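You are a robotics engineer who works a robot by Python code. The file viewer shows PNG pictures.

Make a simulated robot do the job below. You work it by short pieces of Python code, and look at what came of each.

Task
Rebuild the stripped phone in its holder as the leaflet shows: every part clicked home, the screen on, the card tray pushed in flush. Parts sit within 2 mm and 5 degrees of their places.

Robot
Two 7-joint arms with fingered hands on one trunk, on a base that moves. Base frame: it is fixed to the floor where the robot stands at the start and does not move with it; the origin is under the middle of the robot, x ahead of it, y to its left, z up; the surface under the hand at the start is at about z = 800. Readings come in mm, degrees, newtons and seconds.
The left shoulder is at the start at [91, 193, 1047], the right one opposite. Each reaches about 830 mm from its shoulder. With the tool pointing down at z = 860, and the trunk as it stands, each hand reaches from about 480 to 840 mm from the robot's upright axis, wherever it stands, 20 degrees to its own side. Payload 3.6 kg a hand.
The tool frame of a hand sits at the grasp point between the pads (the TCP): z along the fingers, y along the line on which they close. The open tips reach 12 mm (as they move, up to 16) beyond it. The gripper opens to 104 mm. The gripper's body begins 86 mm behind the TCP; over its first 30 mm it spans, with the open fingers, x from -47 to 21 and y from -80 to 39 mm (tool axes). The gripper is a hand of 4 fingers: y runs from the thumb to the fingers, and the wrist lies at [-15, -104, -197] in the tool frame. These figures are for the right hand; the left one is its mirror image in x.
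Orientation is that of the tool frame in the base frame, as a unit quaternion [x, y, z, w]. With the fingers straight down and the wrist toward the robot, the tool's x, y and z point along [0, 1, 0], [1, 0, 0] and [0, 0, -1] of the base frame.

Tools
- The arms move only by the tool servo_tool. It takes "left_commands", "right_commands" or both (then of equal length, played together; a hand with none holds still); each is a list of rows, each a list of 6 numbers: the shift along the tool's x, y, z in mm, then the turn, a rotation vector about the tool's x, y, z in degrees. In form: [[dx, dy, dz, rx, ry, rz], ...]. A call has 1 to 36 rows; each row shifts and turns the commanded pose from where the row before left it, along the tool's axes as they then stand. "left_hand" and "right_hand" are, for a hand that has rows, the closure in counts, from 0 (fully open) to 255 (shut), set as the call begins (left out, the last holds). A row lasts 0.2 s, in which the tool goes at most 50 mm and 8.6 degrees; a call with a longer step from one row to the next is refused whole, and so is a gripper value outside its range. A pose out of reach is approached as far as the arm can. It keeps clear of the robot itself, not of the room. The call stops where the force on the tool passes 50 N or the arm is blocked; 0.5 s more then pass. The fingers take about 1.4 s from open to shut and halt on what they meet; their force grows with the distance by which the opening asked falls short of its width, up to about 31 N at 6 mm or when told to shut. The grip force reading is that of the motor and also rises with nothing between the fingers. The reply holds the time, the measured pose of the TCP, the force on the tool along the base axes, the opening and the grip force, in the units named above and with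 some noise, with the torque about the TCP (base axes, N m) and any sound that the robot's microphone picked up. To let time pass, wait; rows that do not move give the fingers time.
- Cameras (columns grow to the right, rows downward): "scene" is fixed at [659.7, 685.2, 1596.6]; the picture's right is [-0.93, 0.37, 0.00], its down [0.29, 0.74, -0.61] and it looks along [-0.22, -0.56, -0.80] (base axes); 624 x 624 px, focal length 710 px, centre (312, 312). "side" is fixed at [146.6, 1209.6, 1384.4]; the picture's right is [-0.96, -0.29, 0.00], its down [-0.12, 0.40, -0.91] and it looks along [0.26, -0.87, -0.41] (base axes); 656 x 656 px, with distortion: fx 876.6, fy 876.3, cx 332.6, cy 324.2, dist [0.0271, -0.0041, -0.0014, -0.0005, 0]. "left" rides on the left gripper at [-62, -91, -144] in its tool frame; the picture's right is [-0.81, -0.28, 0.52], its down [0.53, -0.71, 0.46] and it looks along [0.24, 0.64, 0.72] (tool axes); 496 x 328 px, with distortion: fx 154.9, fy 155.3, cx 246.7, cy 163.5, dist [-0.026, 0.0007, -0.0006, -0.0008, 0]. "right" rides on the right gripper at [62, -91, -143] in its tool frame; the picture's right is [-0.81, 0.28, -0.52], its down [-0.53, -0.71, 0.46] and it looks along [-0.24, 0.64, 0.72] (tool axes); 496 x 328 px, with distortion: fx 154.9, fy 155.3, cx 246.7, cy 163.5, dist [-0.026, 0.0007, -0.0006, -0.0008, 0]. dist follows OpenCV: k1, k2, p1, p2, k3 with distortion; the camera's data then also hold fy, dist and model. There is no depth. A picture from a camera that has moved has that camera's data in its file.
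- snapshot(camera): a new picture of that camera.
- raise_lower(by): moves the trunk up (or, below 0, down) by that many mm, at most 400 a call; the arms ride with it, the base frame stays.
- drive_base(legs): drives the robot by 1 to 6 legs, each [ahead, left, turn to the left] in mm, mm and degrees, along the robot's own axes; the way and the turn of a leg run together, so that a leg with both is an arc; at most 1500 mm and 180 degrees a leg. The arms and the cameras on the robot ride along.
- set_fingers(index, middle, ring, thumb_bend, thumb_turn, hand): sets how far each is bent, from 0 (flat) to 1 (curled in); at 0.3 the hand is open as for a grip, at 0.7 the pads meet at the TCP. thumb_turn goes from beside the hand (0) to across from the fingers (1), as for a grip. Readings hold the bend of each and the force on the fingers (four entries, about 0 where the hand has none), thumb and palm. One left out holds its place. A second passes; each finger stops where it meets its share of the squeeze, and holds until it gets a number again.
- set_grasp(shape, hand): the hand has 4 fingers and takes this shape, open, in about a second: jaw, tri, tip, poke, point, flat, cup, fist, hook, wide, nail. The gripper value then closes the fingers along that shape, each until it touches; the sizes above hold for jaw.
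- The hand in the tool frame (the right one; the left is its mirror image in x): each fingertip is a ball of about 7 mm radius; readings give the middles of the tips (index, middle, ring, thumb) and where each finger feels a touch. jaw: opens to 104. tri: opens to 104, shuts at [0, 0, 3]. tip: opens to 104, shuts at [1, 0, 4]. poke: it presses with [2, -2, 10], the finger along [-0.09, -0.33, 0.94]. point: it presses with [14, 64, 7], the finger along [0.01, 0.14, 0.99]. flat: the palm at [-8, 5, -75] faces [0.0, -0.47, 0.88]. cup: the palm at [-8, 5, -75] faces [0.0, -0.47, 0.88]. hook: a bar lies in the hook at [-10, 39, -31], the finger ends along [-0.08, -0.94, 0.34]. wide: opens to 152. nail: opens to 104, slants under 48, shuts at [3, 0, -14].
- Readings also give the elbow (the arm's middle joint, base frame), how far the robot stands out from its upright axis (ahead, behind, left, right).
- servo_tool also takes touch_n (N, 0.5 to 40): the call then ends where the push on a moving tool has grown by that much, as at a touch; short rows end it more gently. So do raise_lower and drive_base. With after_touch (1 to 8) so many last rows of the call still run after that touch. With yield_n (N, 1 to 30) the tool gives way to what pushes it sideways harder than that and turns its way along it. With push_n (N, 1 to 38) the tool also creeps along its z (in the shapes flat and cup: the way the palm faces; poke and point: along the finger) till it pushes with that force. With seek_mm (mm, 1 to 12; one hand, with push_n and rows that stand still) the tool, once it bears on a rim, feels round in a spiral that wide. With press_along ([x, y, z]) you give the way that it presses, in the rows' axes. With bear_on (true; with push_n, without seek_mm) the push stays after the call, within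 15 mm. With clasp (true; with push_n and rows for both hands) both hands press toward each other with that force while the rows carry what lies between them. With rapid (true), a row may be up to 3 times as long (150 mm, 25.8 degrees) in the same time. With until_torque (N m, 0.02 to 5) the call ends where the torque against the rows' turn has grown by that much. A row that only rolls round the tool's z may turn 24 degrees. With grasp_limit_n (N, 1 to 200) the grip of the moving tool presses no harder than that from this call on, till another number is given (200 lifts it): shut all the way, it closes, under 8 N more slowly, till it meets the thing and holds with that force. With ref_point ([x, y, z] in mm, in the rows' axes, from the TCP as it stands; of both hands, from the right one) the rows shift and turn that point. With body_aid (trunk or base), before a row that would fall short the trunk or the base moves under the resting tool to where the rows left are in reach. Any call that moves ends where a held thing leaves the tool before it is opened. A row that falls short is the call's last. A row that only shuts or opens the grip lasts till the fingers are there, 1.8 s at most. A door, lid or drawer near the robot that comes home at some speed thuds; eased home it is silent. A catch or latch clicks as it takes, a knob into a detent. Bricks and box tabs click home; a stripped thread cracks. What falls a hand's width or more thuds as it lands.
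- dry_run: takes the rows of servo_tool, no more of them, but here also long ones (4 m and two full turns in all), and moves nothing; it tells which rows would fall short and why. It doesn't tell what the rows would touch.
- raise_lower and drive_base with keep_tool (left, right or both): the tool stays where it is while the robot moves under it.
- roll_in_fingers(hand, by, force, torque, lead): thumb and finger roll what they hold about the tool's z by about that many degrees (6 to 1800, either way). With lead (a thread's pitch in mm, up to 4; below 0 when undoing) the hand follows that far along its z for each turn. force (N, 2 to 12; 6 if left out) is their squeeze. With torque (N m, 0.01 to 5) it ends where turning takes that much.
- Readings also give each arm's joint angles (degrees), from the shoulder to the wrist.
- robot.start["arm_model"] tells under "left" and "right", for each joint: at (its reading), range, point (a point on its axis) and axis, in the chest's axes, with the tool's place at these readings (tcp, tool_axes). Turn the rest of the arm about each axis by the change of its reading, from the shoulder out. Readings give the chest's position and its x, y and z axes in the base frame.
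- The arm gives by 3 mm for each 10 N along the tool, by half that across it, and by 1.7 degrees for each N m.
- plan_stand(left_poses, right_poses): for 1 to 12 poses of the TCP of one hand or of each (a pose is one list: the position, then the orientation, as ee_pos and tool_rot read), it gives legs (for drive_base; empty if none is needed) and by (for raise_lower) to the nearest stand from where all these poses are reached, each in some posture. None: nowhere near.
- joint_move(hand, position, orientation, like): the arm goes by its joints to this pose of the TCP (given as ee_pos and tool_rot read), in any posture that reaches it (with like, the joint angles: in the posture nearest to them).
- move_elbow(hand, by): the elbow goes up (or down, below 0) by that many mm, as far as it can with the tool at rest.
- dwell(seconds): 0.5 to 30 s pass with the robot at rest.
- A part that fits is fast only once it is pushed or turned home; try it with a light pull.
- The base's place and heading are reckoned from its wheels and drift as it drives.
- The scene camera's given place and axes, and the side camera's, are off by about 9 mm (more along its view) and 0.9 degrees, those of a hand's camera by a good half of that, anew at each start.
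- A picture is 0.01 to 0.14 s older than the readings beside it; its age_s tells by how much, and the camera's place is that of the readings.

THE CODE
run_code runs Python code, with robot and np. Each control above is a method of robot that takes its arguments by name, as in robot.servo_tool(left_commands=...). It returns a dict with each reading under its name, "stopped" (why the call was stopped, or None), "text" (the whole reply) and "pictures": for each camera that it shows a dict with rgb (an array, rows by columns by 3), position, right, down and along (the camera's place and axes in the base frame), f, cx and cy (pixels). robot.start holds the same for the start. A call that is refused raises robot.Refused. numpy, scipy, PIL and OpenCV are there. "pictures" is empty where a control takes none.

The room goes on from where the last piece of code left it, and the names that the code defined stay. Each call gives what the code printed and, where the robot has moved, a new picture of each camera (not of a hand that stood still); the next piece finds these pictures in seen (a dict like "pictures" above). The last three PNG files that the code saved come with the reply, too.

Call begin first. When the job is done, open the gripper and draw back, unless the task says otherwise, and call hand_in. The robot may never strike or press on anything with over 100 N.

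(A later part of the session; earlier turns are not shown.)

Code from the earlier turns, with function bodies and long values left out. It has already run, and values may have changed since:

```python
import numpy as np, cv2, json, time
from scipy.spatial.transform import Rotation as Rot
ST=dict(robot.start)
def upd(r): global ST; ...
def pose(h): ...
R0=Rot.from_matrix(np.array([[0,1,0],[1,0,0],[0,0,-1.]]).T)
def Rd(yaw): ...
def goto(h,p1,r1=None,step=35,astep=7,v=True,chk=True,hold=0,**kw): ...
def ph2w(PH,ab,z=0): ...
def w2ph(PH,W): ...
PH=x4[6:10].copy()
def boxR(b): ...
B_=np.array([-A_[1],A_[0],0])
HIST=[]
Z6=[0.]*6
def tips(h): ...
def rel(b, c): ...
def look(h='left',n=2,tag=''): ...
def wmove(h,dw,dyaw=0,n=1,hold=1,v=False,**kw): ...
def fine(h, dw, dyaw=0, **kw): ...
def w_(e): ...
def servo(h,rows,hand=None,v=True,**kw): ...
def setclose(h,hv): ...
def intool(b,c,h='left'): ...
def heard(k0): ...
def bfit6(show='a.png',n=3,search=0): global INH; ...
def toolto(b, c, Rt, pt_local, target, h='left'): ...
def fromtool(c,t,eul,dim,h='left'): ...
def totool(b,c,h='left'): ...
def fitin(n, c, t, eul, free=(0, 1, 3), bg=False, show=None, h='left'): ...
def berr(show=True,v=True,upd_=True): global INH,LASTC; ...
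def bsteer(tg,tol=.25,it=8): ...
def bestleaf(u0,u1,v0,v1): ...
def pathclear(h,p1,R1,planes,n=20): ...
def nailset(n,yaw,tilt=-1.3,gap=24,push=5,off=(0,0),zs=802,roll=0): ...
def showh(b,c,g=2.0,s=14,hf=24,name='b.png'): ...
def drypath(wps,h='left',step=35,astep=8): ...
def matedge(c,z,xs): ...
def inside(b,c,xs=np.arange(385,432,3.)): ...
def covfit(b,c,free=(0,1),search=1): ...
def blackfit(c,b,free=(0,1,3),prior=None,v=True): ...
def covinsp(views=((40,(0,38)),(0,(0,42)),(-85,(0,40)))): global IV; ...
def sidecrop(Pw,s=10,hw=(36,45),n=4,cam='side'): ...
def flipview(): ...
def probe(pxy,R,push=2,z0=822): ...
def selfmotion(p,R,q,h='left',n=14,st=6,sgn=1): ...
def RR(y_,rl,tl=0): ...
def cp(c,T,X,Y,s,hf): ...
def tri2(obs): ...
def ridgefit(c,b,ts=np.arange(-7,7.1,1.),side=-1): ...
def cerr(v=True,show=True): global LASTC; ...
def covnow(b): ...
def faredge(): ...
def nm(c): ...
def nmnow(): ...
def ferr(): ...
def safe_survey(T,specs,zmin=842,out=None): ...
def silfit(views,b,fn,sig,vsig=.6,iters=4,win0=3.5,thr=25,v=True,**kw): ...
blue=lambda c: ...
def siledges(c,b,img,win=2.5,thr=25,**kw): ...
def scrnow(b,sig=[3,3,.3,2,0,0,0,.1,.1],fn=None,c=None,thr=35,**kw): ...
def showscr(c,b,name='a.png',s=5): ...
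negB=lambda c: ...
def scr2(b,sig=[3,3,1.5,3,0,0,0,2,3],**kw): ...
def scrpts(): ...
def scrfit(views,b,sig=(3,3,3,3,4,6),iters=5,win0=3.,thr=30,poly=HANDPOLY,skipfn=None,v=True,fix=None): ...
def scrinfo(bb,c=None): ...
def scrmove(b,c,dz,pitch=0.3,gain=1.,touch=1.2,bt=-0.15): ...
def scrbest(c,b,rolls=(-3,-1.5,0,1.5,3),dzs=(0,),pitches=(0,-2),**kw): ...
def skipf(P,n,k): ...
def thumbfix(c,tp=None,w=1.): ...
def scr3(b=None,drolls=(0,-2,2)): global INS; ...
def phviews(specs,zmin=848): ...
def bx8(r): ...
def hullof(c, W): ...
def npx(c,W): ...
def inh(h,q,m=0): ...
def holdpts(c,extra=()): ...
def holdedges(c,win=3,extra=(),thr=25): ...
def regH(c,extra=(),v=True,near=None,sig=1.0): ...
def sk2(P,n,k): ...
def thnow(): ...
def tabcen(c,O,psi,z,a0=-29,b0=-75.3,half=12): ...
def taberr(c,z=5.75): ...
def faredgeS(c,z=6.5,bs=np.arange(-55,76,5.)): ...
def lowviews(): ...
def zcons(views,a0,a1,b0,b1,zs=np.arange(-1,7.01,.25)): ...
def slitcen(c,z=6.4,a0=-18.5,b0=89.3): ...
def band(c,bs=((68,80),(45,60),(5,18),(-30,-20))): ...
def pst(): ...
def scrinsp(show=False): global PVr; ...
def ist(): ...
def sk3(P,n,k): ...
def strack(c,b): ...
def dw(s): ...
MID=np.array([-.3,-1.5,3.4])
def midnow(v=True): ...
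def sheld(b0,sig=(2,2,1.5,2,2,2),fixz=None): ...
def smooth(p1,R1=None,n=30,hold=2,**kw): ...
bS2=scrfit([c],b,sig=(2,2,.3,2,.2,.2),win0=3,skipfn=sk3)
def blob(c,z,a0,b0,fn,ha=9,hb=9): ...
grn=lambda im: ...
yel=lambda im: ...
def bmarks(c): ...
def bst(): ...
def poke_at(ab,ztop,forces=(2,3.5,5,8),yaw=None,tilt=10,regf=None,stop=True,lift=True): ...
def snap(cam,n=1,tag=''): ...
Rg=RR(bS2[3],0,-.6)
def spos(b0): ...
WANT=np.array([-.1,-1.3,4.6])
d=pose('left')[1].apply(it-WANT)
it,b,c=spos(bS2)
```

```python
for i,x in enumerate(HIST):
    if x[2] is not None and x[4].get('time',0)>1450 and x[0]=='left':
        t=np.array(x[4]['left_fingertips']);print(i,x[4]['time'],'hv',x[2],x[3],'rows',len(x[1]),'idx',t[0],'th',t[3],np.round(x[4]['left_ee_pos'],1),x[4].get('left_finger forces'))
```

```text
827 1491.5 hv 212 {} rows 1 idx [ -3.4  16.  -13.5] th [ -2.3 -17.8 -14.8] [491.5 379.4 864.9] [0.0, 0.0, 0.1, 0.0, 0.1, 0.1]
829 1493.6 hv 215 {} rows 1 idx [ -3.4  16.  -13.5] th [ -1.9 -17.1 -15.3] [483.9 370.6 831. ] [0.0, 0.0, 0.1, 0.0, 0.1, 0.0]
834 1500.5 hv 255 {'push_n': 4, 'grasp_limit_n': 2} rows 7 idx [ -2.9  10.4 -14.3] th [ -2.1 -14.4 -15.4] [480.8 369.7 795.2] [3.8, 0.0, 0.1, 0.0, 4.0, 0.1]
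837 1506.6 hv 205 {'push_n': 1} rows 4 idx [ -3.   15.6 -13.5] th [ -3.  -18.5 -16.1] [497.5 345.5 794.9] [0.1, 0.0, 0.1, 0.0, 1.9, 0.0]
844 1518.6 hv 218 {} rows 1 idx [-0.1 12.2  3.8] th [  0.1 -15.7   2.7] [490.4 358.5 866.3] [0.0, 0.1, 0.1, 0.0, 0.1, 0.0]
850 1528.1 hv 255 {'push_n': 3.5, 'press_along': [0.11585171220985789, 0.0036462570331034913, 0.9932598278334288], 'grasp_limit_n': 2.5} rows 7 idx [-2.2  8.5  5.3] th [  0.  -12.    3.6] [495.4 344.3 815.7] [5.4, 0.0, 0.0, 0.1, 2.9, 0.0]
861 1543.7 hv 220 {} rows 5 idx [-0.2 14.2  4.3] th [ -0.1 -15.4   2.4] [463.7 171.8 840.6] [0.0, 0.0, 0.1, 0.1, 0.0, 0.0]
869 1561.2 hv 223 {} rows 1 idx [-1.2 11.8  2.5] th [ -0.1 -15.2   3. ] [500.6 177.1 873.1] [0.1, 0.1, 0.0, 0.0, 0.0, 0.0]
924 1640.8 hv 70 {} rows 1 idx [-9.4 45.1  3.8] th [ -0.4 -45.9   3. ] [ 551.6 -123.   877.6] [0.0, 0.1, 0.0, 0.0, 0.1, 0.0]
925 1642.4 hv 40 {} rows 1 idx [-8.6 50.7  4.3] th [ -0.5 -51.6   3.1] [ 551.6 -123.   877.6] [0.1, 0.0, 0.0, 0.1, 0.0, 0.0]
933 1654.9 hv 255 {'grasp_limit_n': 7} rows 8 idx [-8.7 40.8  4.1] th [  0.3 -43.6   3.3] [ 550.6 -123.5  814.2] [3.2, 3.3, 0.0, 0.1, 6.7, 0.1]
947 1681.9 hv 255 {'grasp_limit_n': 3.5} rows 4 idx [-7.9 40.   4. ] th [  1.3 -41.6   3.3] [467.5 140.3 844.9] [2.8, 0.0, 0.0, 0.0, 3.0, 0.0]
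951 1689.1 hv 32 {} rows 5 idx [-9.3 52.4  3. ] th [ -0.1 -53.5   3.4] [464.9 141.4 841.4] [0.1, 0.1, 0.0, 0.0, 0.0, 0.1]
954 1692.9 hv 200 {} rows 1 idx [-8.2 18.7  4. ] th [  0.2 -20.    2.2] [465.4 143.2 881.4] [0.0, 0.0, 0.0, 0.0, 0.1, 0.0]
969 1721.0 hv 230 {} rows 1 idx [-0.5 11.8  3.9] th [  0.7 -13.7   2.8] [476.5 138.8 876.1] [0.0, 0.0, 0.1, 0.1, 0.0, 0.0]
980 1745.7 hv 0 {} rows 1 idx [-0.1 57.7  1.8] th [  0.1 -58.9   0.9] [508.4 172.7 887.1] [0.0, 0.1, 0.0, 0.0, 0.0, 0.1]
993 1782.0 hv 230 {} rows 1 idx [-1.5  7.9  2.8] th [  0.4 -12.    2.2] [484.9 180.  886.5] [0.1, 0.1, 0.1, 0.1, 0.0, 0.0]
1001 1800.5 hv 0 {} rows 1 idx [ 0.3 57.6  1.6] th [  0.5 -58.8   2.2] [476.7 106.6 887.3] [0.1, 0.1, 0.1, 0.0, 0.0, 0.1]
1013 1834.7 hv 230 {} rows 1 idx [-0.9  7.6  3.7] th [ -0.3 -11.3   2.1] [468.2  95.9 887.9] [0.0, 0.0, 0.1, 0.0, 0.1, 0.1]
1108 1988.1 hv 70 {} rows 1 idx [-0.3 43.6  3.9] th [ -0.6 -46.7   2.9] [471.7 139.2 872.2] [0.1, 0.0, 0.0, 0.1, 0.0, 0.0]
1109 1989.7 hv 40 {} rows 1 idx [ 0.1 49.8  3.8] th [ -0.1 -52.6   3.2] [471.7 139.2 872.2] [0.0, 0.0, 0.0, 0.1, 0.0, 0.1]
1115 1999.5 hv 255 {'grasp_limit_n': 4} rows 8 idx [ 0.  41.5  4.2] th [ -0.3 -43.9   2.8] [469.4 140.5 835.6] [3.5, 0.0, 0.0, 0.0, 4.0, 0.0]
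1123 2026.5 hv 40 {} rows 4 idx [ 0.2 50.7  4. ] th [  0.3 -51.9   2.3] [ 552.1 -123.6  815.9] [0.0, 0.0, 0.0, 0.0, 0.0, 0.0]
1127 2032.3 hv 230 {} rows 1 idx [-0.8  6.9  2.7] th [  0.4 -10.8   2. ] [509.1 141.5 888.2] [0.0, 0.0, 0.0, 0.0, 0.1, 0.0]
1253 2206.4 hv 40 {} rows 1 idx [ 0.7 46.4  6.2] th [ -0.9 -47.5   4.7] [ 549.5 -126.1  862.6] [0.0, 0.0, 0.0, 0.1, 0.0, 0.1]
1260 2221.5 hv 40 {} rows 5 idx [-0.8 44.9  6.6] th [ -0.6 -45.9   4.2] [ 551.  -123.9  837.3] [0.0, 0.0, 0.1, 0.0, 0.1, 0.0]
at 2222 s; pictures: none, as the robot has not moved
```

```python
r=servo('left',[Z6],hand=70,v=False);print(tips('left'),r['left_opening'] if 'left_opening' in r else '')
r=servo('left',[Z6],hand=40,v=False);print(tips('left'))
r=servo('left',[Z6]*3,v=False);print(tips('left'))
print(r['text'])
```

```text
idx [ 0.  44.3  3.6] th [ -0.7 -44.5   4.1] ff [0.0, 0.0, 0.0, 0.0, 0.0, 0.0] 
idx [ 0.1 50.7  3.7] th [ -0.5 -51.8   2.6] ff [0.0, 0.0, 0.0, 0.1, 0.1, 0.0]
idx [ 0.1 50.7  3.7] th [ -0.5 -51.8   2.6] ff [0.1, 0.1, 0.1, 0.1, 0.0, 0.0]
time: 2224.1
left_ee_pos: [551.0, -123.9, 837.3]
left_tool_rot: [0.759, 0.652, 0.003, 0.005]
left_wrist_force: [1.0, -0.6, 0.0]
left_mean force: [-0.09, 0.11, 0.12]
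left_wrist_torque: [-0.02, -0.01, 0.01]
left_width: 86.6
left_grasp_force: 0.1
left_shape: tip
left_bend: [0.36, 0.93, 0.95, 0.37, 0.98]
left_finger forces: [0.1, 0.1, 0.1, 0.1, 0.0, 0.0]
left_fingertips: [[0.1, 50.7, 3.7], [8.5, -4.6, -46.6], [25.3, -7.7, -54.5], [-0.5, -51.8, 2.6]]
left_joint angles: [132.1, 4.6, -100.2, 92.1, 58.2, -74.6, 86.4]
left_elbow: [404.0, 187.2, 1077.1]
right_ee_pos: [431.1, -419.5, 1007.4]
right_tool_rot: [0.705, 0.709, -0.001, 0.002]
right_wrist_force: [-0.2, -0.3, 0.1]
right_mean force: [-0.01, 0.4, 0.35]
right_wrist_torque: [0.02, 0.02, 0.02]
right_width: 0.1
right_grasp_force: 0.1
right_shape: poke
right_bend: [0.71, 0.93, 0.95, 1.0, 1.0]
right_finger forces: [0.0, 0.0, 0.0, 0.0, 0.1, 0.0]
right_fingertips: [[3.3, -1.0, 2.9], [-8.6, -4.1, -47.5], [-25.4, -7.1, -55.2], [5.5, -3.2, -40.8]]
right_joint angles: [160.0, 94.9, -90.8, 114.7, 88.8, -86.8, 19.5]
right_elbow: [91.8, -508.3, 1051.1]
left joints allow a turn about the tool's z of: [120.0, -70.0]
trunk travel left (down, up): [-276.0, 260.0]
robot x, y, heading: [2.1, 0.8, 0.0]
stands out: [612.0, 288.0, 260.0, 566.0]
chest position: [73.7, -0.5, 1059.8]
chest axes: [[0.8149, 0.0, -0.5796], [0.0, 1.0, 0.0], [0.5796, 0.0, 0.8149]]
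at 2224 s; pictures: scene, left, side
```

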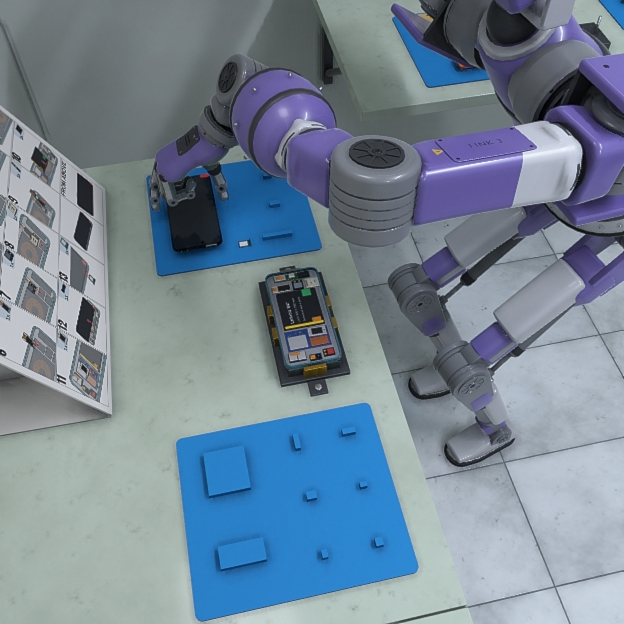

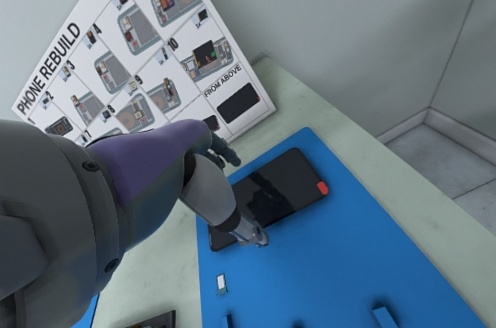

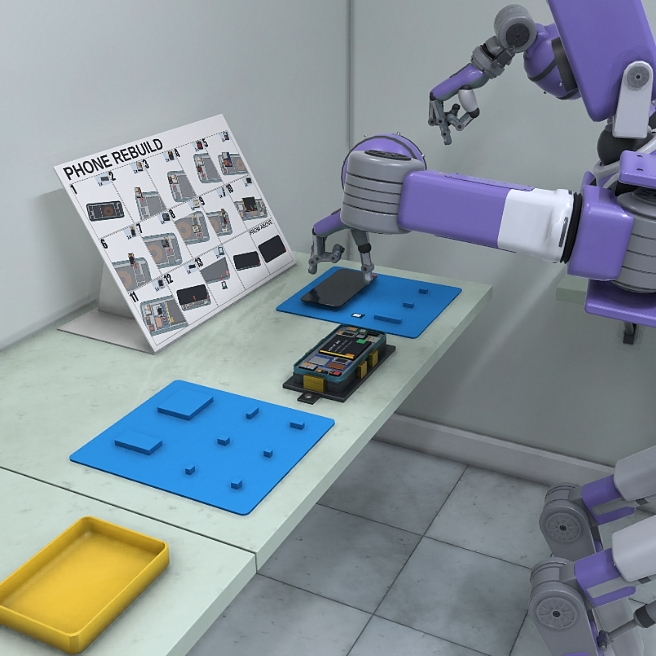

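```python
it,b,c=spos(bS2)
R=pose('left')[1]
r=servo('left',[[float((it[0]-WANT[0])/3),float((it[1]-WANT[1])/3),16/3,0,0,0]]*3+[Z6]*2,v=False)
it,b,c=spos(bS2)
```

```text
in tool [ 0.23 -1.75 26.39] rel [-0.37  0.67  0.22] z 810.9 [ 551.  -123.9  837.3] idx [ 0.1 50.7  3.7] th [ -0.5 -51.8   2.6] ff [0.1, 0.1, 0.1, 0.1, 0.0, 0.0]
in tool [-1.03 -1.03 11.74] rel [-0.3   0.57  0.21] z 810.6 [ 552.8 -123.6  822.7] idx [ 0.1 50.7  3.7] th [ -0.5 -51.8   2.6] ff [0.0, 0.0, 0.0, 0.1, 0.0, 0.0]
at 2225 s; pictures: scene, left, side
```

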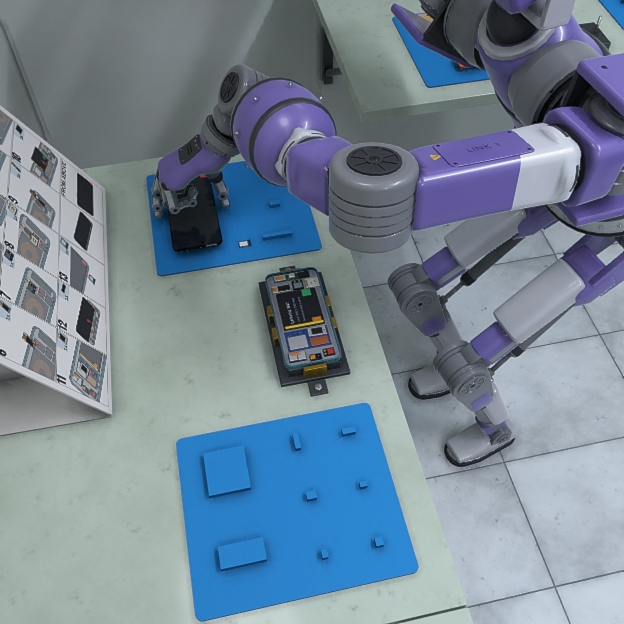

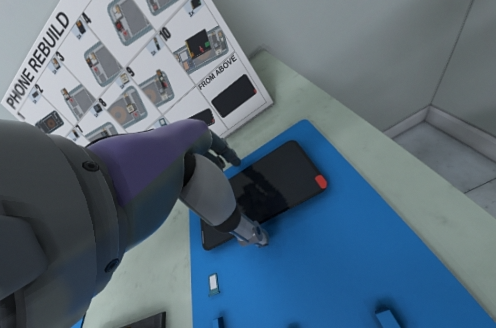

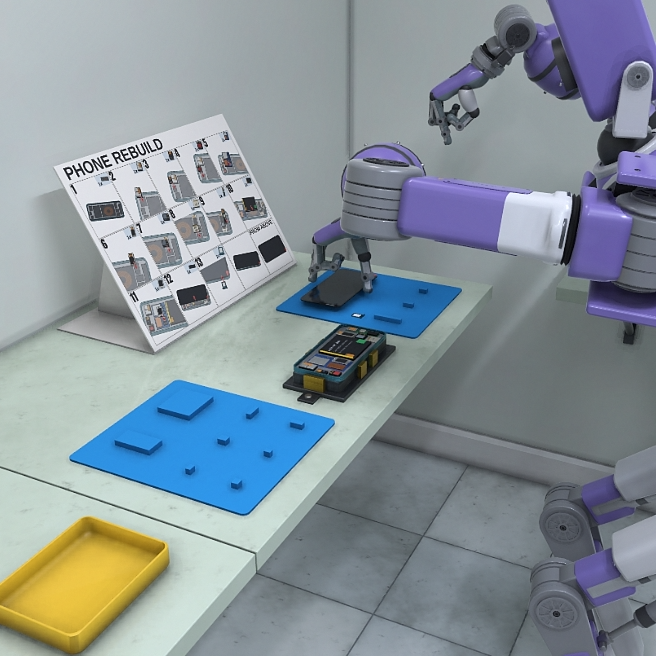

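```python
r=servo('left',[[float((it[0]-WANT[0])/2),float((it[1]-WANT[1])/2),float((it[2]-4.8)/2),0,0,0]]*2+[Z6]*2,v=False)
it,b,c=spos(bS2)
```

```text
in tool [-0.07 -0.73  4.59] rel [-0.31  0.54  0.17] z 810.4 [ 552.2 -122.9  815.1] idx [ 0.1 50.7  3.7] th [ -0.5 -51.8   2.6] ff [0.1, 0.0, 0.1, 0.1, 0.0, 0.1]
at 2226 s; pictures: scene, left, side
```

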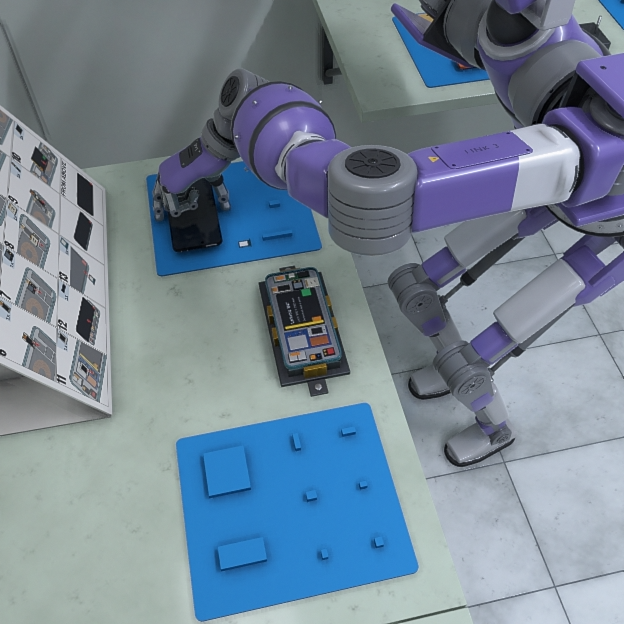

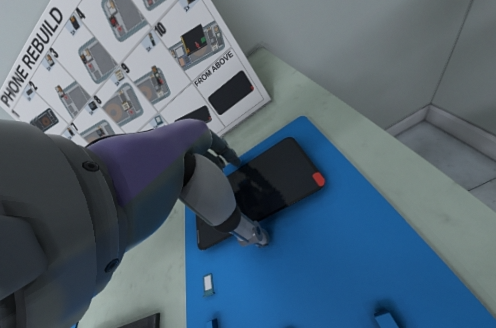

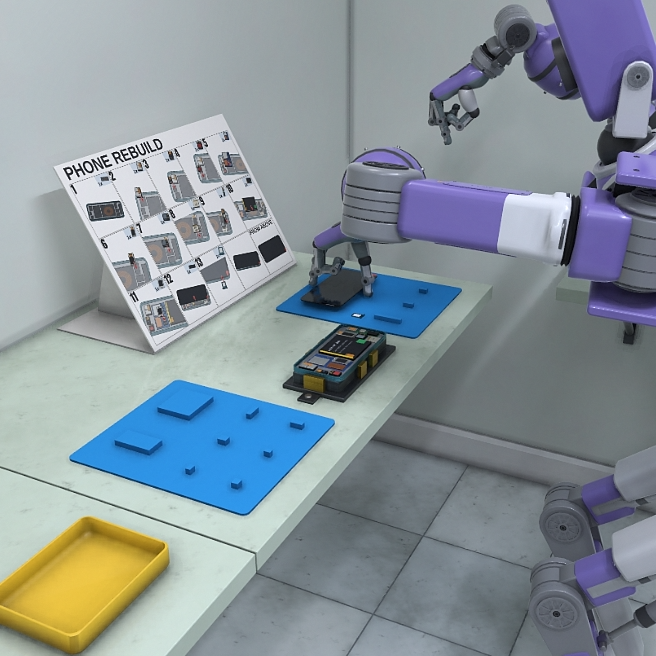

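```python
k0=len(HIST)
r=servo('left',[Z6]*8,hand=255,grasp_limit_n=4,v=False);print(tips('left'),ST.get('left_touch'))
it,b,c=spos(bS2)
r=wmove('left',np.array([0,0,3.5]),n=7,hold=3);print(tips('left'),ST.get('left_touch'))
c=look('left',4);b0=b.copy();b0[2]+=3;bh=scrfit([c],b0,sig=(2,2,1.5,2,2,2),win0=3,skipfn=sk3);print(bh,intool(bh,c),pose('left')[0])
```

```text
idx [-0.4 43.4  3.4] th [  0.2 -44.2   3.1] ff [4.8, 0.0, 0.1, 0.0, 4.6, 0.0] [[0.0, 38.0, 4.0], None, None, [0.1, -38.3, 2.4]]
in tool [-0.08 -0.69  4.74] rel [-0.28  0.69  0.29] z 810.4 [ 552.3 -122.9  815.2] idx [-0.4 43.4  3.4] th [  0.2 -44.2   3.1] ff [4.8, 0.0, 0.1, 0.0, 4.6, 0.0]
idx [-0.2 41.9  3.4] th [  0.2 -44.2   3.1] ff [4.6, 0.0, 0.0, 0.0, 4.6, 0.0] [[-0.6, 37.3, 3.8], None, None, [0.2, -37.1, 3.2]]
scrfit n 92 med px 0.1 out 8
[ 551.71 -124.32  814.25   -8.98   75.2   159.1     1.75   -0.12   -0.24] [-0.23 -0.72  5.05] [ 552.1 -124.   819.9]
at 2230 s; pictures: scene, left, side
```

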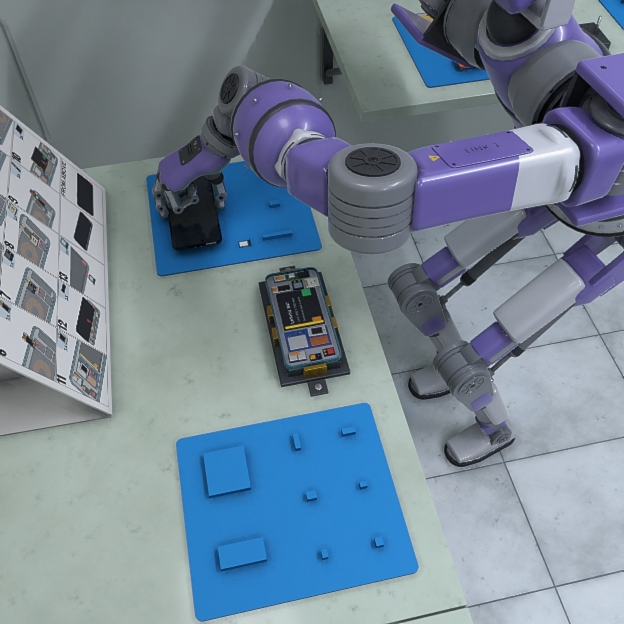

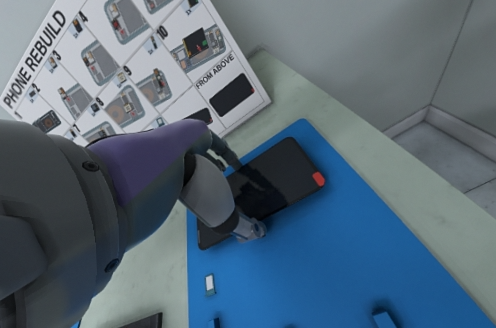

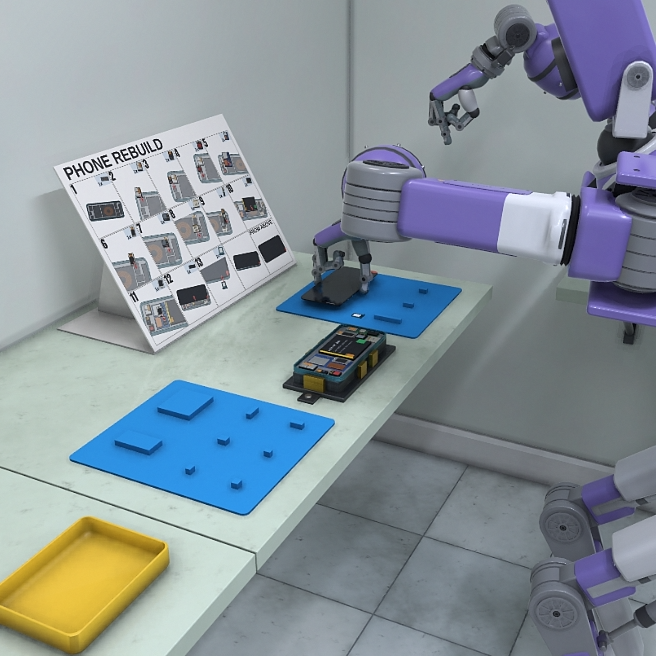

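```python
p,R=pose('left');it=intool(bh,c);relS=rel(bh,c) if False else None
Rrel=R.inv()*boxR(bh)
smooth(np.r_[p[:2],860],n=14,hold=0,v=False);print(tips('left'))
Rt=Rot.from_euler('z',PH[3],degrees=True)*Rrel.inv()
tgt=ph2w(PH,[0.3,11.9],4.3+25)-Rt.apply(it)
print(tgt,(Rt*R0.inv()).as_euler('ZYX',degrees=True))
smooth(tgt,Rt,n=32,hold=2,v=False);print(tips('left'),ST.get('left_touch'))
p,R=pose('left');b0=np.r_[p+R.apply(it),PH[3],75.2,159.1,1.75,0,0]
bh,c=sheld(b0,sig=(3,3,3,2,3,3))
```

```text
idx [ 0.  43.1  4. ] th [ -0.7 -43.6   2.8] ff [4.5, 0.1, 0.0, 0.1, 4.6, 0.1]
[470.19 140.03 860.03] [-8.71 -0.54  0.13]
idx [ 0.  43.1  4. ] th [  0.2 -43.9   3.1] ff [4.6, 0.0, 0.0, 0.1, 4.8, 0.0] [[-0.4, 37.8, 4.8], None, None, [-0.7, -38.1, 2.5]]
scrfit n 77 med px 0.09 out 12
centre [-0.35 10.33 28.65] ypr 0.15 [-0.75 -0.56] ('in tool', array([ 0.07, -0.58,  5.36])) 
  corners NR,FR,NL,FL [[-0.1, -1.8, 24.9], [-0.2, -1.6, 25.9], [-0.5, -1.8, 23.4], [-0.5, -1.6, 24.4]]
   idx [ 0.  43.1  4. ] th [  0.2 -43.9   3.1] ff [4.6, 0.0, 0.0, 0.1, 4.8, 0.0] [[-0.4, 37.8, 4.8], None, None, [-0.7, -38.1, 2.5]]
at 2240 s; pictures: scene, left, side
```

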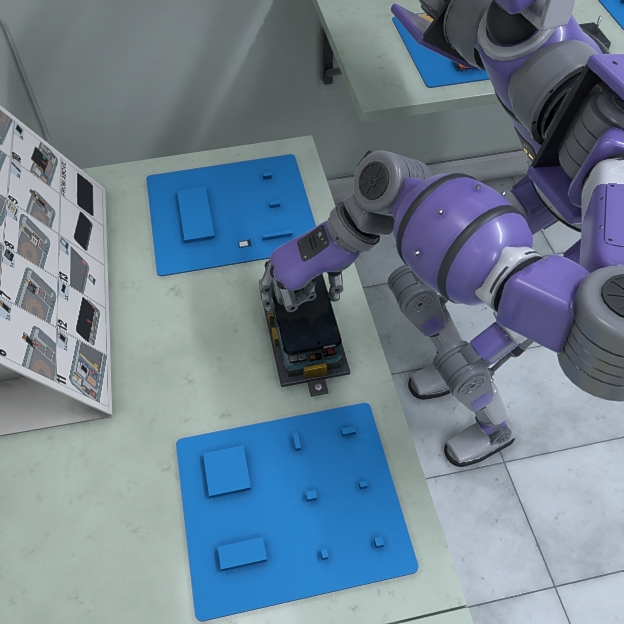

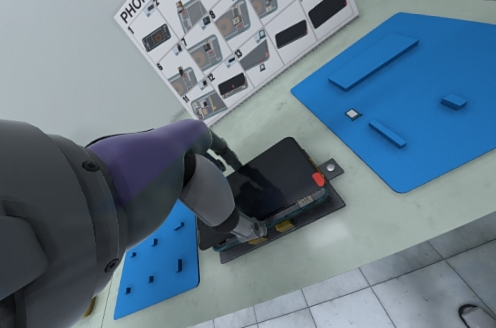

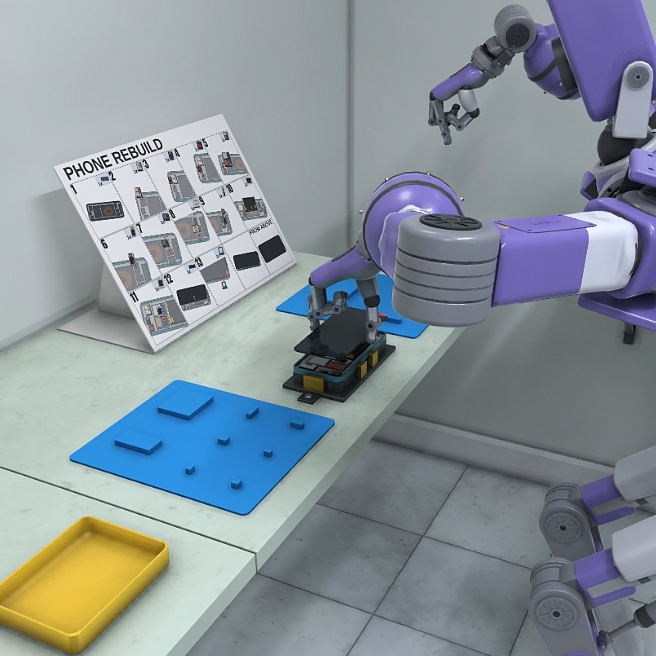

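```python
TGT=np.array([0.3,11.9,4.3])
e=TGT+[0,0,6.5]-w2ph(PH,bh[:3])
p,R=pose('left')
smooth(p+w_(e),Rot.from_euler('z',-0.1,degrees=True)*R,n=12,hold=2,v=False)
b0=bh.copy();b0[:3]+=w_(e)
bh,c=sheld(b0,sig=(2,2,1.5,2,1.5,1.5))
```

```text
scrfit n 65 med px 0.11 out 10
centre [ 0.05 11.94  9.98] ypr 0.3 [-1.41 -0.52] ('in tool', array([-0.23, -0.87,  5.36])) 
  corners NR,FR,NL,FL [[0.5, -0.2, 5.8], [0.4, 0.1, 7.6], [-0.3, -0.3, 4.3], [-0.4, 0.1, 6.2]]
   idx [ 0.  43.1  4. ] th [  0.2 -43.9   3.1] ff [4.7, 0.0, 0.0, 0.1, 4.8, 0.0] [[0.1, 37.7, 3.8], None, None, [-0.7, -38.3, 3.1]]
at 2243 s; pictures: scene, left, side
```

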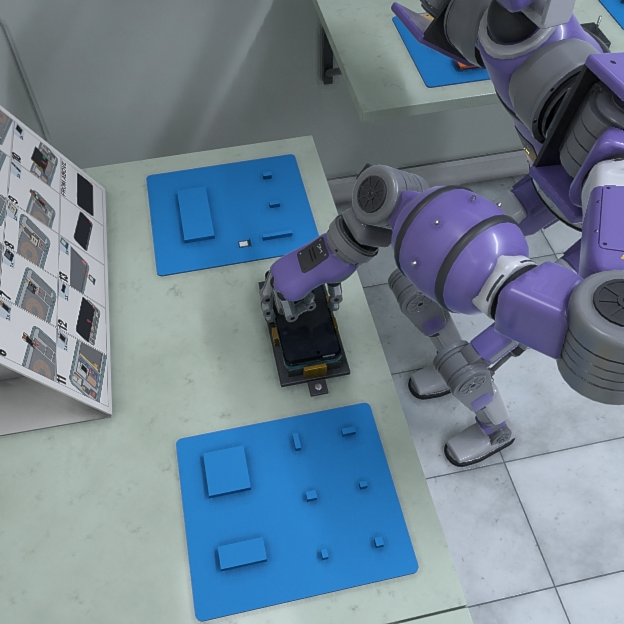

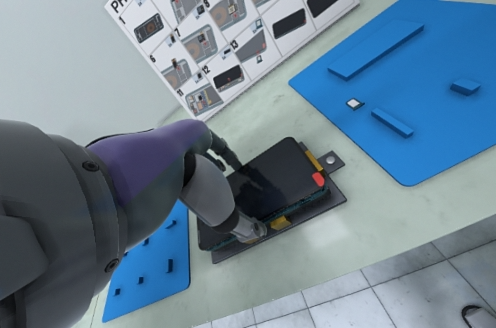

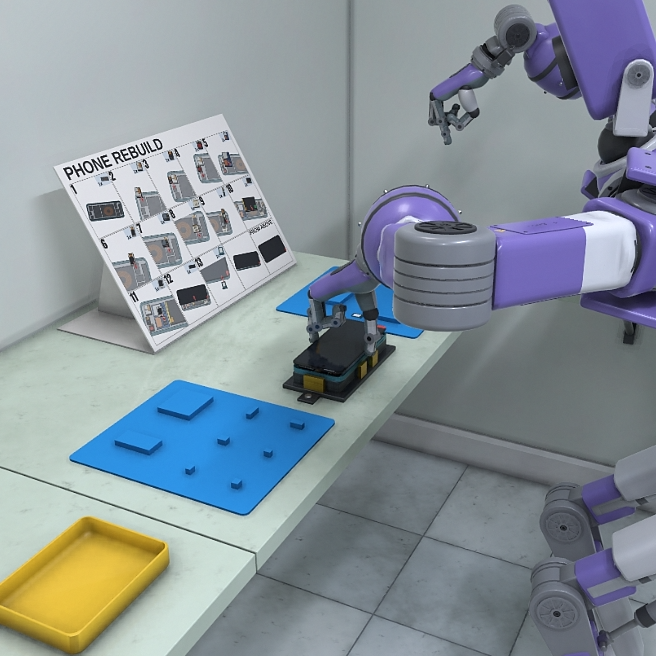

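```python
e=TGT+[0,0,2.3]-w2ph(PH,bh[:3])
p,R=pose('left')
D=Rot.from_euler('z',-0.25,degrees=True)*Rot.from_rotvec(B_*np.radians(0.9))
smooth(p+w_(e),D*R,n=8,hold=2,v=False)
b0=bh.copy();b0[:3]+=w_(e);b0[3]-=.25;b0[7]+=.9
bh,c=sheld(b0,sig=(2,2,1.5,2,1.5,1.5));print(ST['left_mean force'])
```

```text
scrfit n 74 med px 0.08 out 16
centre [ 0.59 12.62  7.  ] ypr -0.35 [-0.93 -0.45] ('in tool', array([-0.23, -0.94,  5.47])) 
  corners NR,FR,NL,FL [[0.1, 0.9, 3.0], [0.1, 0.4, 4.2], [1.1, 0.8, 1.8], [1.1, 0.4, 3.0]]
   idx [ 0.  43.1  4. ] th [  0.2 -43.9   3.1] ff [4.6, 0.0, 0.0, 0.1, 4.7, 0.0] [[0.4, 38.3, 3.9], None, None, [-0.1, -38.2, 3.2]]
[-0.04, -0.01, -0.39]
at 2245 s; pictures: scene, left, side
```

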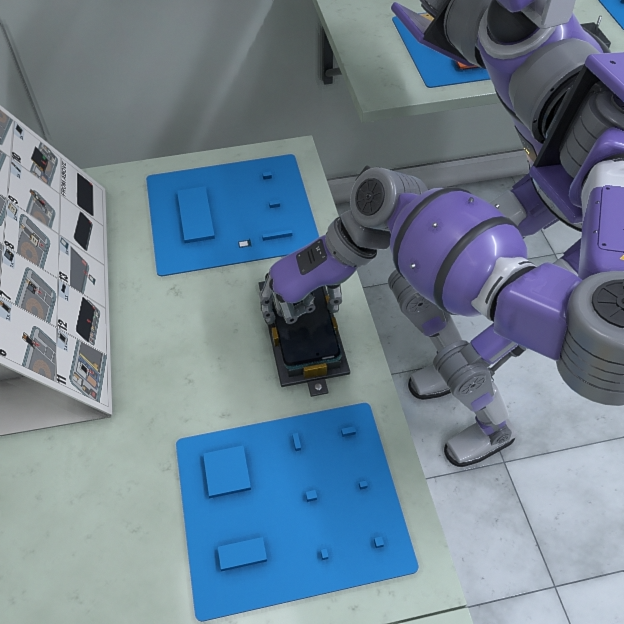

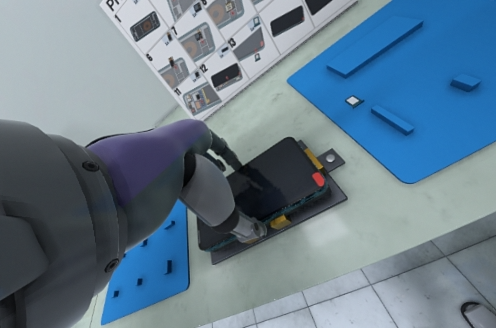

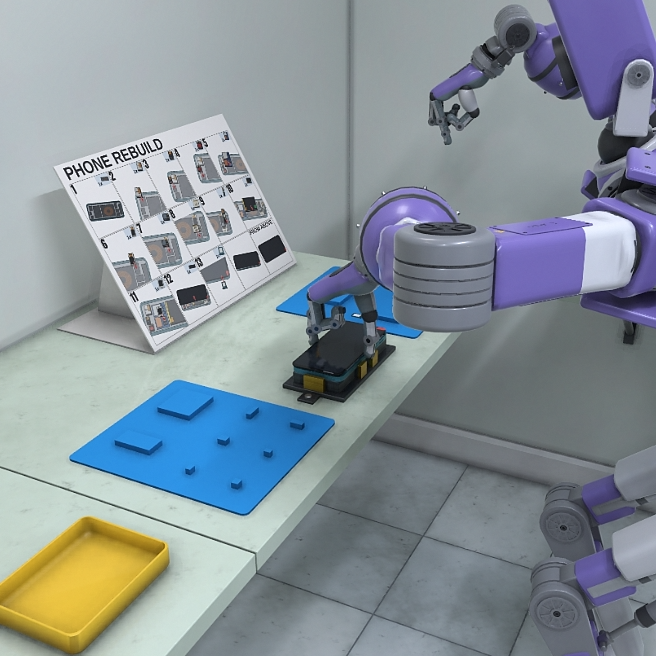

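```python
e=TGT+[0,0,1.4]-w2ph(PH,bh[:3])
p,R=pose('left')
D=Rot.from_euler('z',0.3,degrees=True)*Rot.from_rotvec(B_*np.radians(0.4))
smooth(p+w_(e),D*R,n=4,hold=2,v=False)
b0=bh.copy();b0[:3]+=w_(e);b0[3]+=.3;b0[7]+=.4
bh,c=sheld(b0,sig=(2,2,1.5,2,1.5,1.5));print(ST['left_mean force'])
```

```text
scrfit n 71 med px 0.09 out 7
centre [ 0.71 11.39  6.  ] ypr 0.74 [ 0.9  -0.74] ('in tool', array([-0.29, -0.48,  5.23])) 
  corners NR,FR,NL,FL [[1.8, -1.1, 3.6], [1.7, -0.1, 2.4], [-0.3, -1.1, 1.6], [-0.3, -0.1, 0.4]]
   idx [-0.9 42.1  3.6] th [  0.2 -43.9   3.1] ff [4.4, 0.1, 0.0, 0.0, 4.4, 0.1] [[-0.6, 38.1, 4.1], None, None, [-0.3, -37.9, 2.6]]
[-0.14, 0.06, -0.35]
at 2247 s; pictures: scene, side
```

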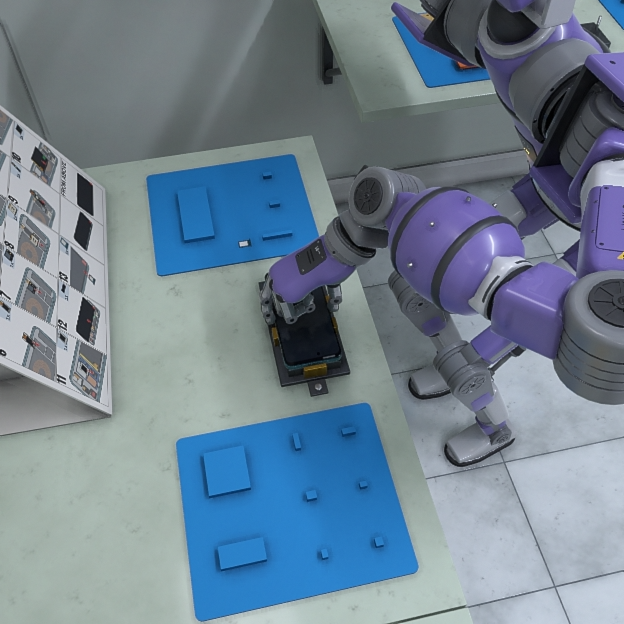

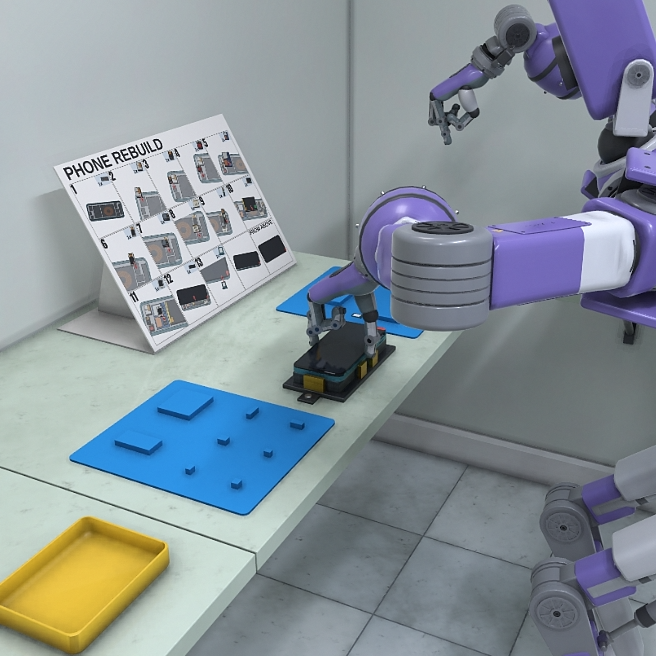

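```python
print((pose('left')[1]*R0.inv()).as_euler('ZYX',degrees=True))
bh,c=sheld(bh,sig=(2,2,1.5,2,1.5,1.5))
e=TGT+[0,0,1.7]-w2ph(PH,bh[:3])
p,R=pose('left')
D=Rot.from_euler('z',-(bh[3]-PH[3])*.7,degrees=True)*Rot.from_rotvec(B_*np.radians(-bh[7]*.6))
smooth(p+w_(e*.8),D*R,n=4,hold=3,v=False)
b0=bh.copy();b0[:3]+=w_(e*.8);b0[3]=PH[3];b0[7]=0
bh,c=sheld(b0,sig=(2,2,1.5,2,1.5,1.5));print(ST['left_mean force'],(pose('left')[1]*R0.inv()).as_euler('ZYX',degrees=True))
```

```text
[-8.6   0.73  0.03]
scrfit n 72 med px 0.08 out 8
centre [ 0.69 11.36  5.93] ypr 0.75 [ 0.88 -0.77] ('in tool', array([-0.27, -0.51,  5.22])) 
  corners NR,FR,NL,FL [[1.8, -1.1, 3.6], [1.7, -0.1, 2.4], [-0.4, -1.1, 1.4], [-0.4, -0.2, 0.3]]
   idx [-0.9 42.1  3.6] th [  0.2 -43.9   3.1] ff [4.4, 0.1, 0.0, 0.0, 4.4, 0.1] [[-0.6, 38.1, 4.1], None, None, [-0.3, -37.9, 2.6]]
scrfit n 68 med px 0.09 out 3
centre [ 1.   12.26  5.75] ypr 0.72 [ 0.57 -0.79] ('in tool', array([-0.72, -0.46,  5.43])) 
  corners NR,FR,NL,FL [[2.0, -0.2, 3.2], [2.0, 0.7, 2.5], [-0.0, -0.2, 1.0], [-0.0, 0.7, 0.3]]
   idx [-0.9 42.1  3.6] th [ -1.5 -44.3   3.3] ff [4.0, 0.0, 0.1, 0.0, 4.6, 0.1] [[0.7, 37.5, 4.2], None, None, [-1.0, -38.5, 3.6]]
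[-0.57, 0.03, -0.27] [-9.08  0.34  0.14]
at 2248 s; pictures: scene, side
```

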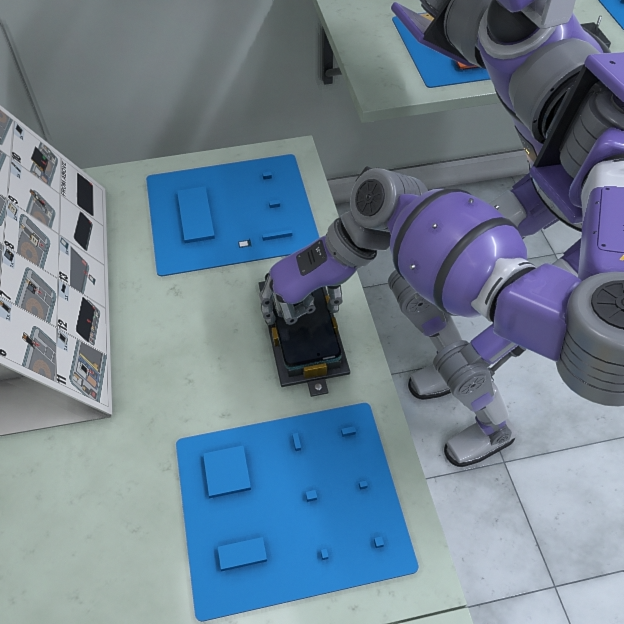

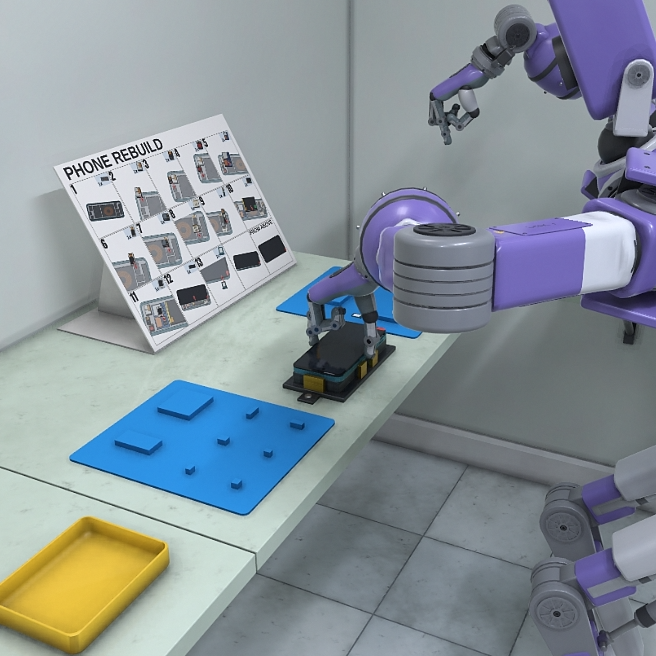

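```python
r=wmove('left',np.array([0,0,2.5]),n=3,hold=2)
b0=bh.copy();b0[2]+=2.5
bh,c=sheld(b0,sig=(2,2,1.5,2,1.5,1.5))
def sadj(h_,k=1.,n=4):
    global bh,c
    e=TGT+[0,0,h_]-w2ph(PH,bh[:3]);p,R=pose('left')
    Rt=Rot.from_euler('z',PH[3],degrees=True);D=Rot.from_rotvec((Rt*boxR(bh).inv()).as_rotvec()*k)
    smooth(p+w_(e*[k,k,1]),D*R,n=n,hold=3,v=False)
    b0=bh.copy();b0[:3]+=w_(e);b0[3]=PH[3];b0[7:]=0
    bh,c=sheld(b0,sig=(2,2,1.5,2,1.5,1.5));print(ST['left_mean force'],(pose('left')[1]*R0.inv()).as_euler('ZYX',degrees=True))
sadj(3.0,.8)
```

```text
scrfit n 71 med px 0.1 out 9
centre [ 0.63 12.43  7.17] ypr 0.4 [ 0.46 -2.06] ('in tool', array([-0.47, -0.73,  5.13])) 
  corners NR,FR,NL,FL [[1.2, 0.2, 6.3], [1.2, 0.7, 5.7], [0.1, 0.1, 0.6], [0.1, 0.6, 0.0]]
   idx [-0.9 42.1  3.6] th [  0.2 -44.4   3. ] ff [4.0, 0.0, 0.1, 0.0, 4.3, 0.0] [[0.6, 38.4, 4.2], None, None, [0.6, -38.3, 3.0]]
scrfit n 64 med px 0.05 out 3
centre [ 0.03 11.95  7.68] ypr -0.76 [0.33 1.07] ('in tool', array([-0.17, -0.25,  5.42])) 
  corners NR,FR,NL,FL [[-1.0, 0.5, 2.4], [-1.0, -0.5, 2.0], [1.1, 0.4, 5.4], [1.1, -0.6, 5.0]]
   idx [-0.9 42.1  3.6] th [  0.2 -44.4   3. ] ff [4.3, 0.0, 0.0, 0.0, 4.3, 0.0] [[0.0, 38.1, 3.6], None, None, [0.2, -38.7, 3.2]]
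[-0.18, 0.0, -0.17] [-9.57 -0.11  1.55]
at 2251 s; pictures: scene, side
```

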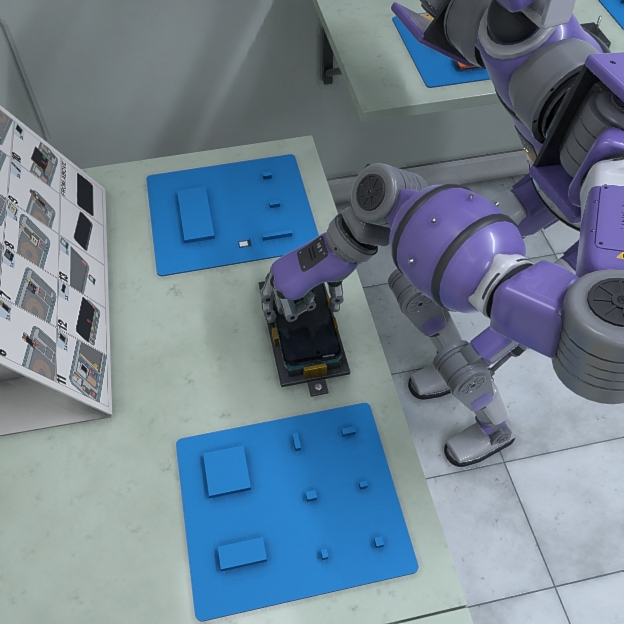

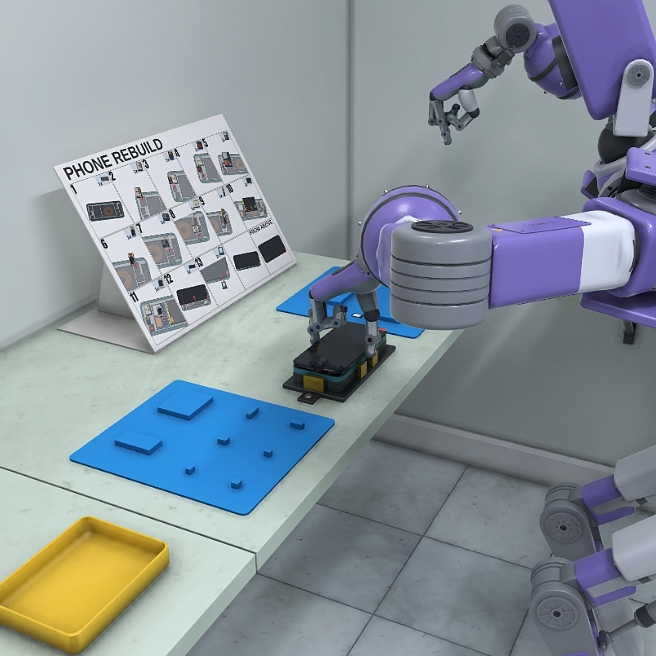

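```python
sadj(2.3,.65)
```

```text
scrfit n 72 med px 0.14 out 7
centre [-0.23 11.93  6.33] ypr 0.23 [-0.21  0.31] ('in tool', array([ 0.22, -0.74,  5.79])) 
  corners NR,FR,NL,FL [[0.1, -0.2, 1.8], [0.1, 0.1, 2.0], [-0.6, -0.2, 2.6], [-0.6, 0.1, 2.9]]
   idx [-0.9 42.1  3.6] th [  0.2 -44.4   3. ] ff [4.5, 0.0, 0.0, 0.0, 4.1, 0.1] [[0.0, 37.8, 3.8], None, None, [0.2, -38.1, 2.2]]
[0.12, -0.29, -0.14] [-9.17 -0.08  0.98]
at 2252 s; pictures: scene, side
```

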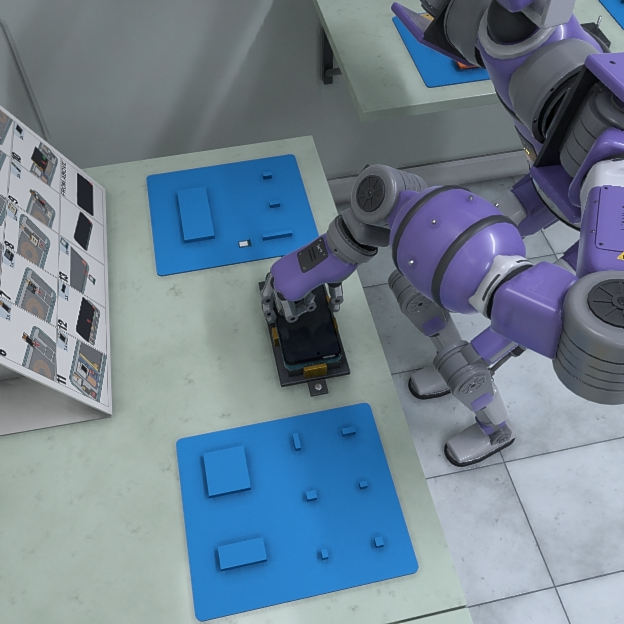

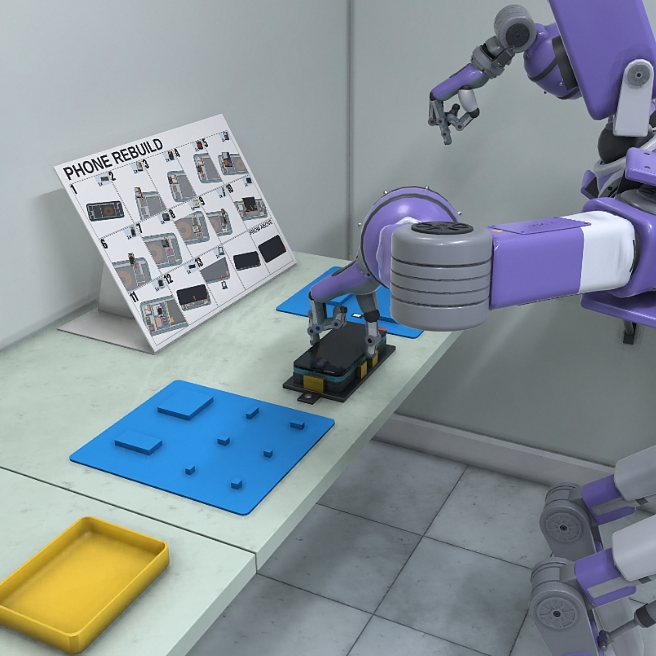

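```python
r=wmove('left',w_([0.35,0,-1.4]),n=4,hold=3)
b0=bh.copy();b0[2]-=1.4
bh,c=sheld(b0,sig=(2,2,1.,2,1.,1.));print(ST['left_mean force'],heard(k0))
```

```text
scrfit n 67 med px 0.09 out 4
centre [ 0.62 11.41  5.36] ypr 0.18 [-0.42  0.14] ('in tool', array([-0.32, -0.69,  5.73])) 
  corners NR,FR,NL,FL [[0.9, -0.7, 0.9], [0.9, -0.5, 1.4], [0.4, -0.7, 1.3], [0.4, -0.5, 1.8]]
   idx [-0.9 42.1  3.6] th [  0.2 -44.4   3. ] ff [4.2, 0.1, 0.0, 0.0, 4.2, 0.1] [[-0.3, 37.3, 4.5], None, None, [0.6, -38.0, 4.4]]
[0.17, -0.01, -0.36] []
at 2254 s; pictures: scene, side
```

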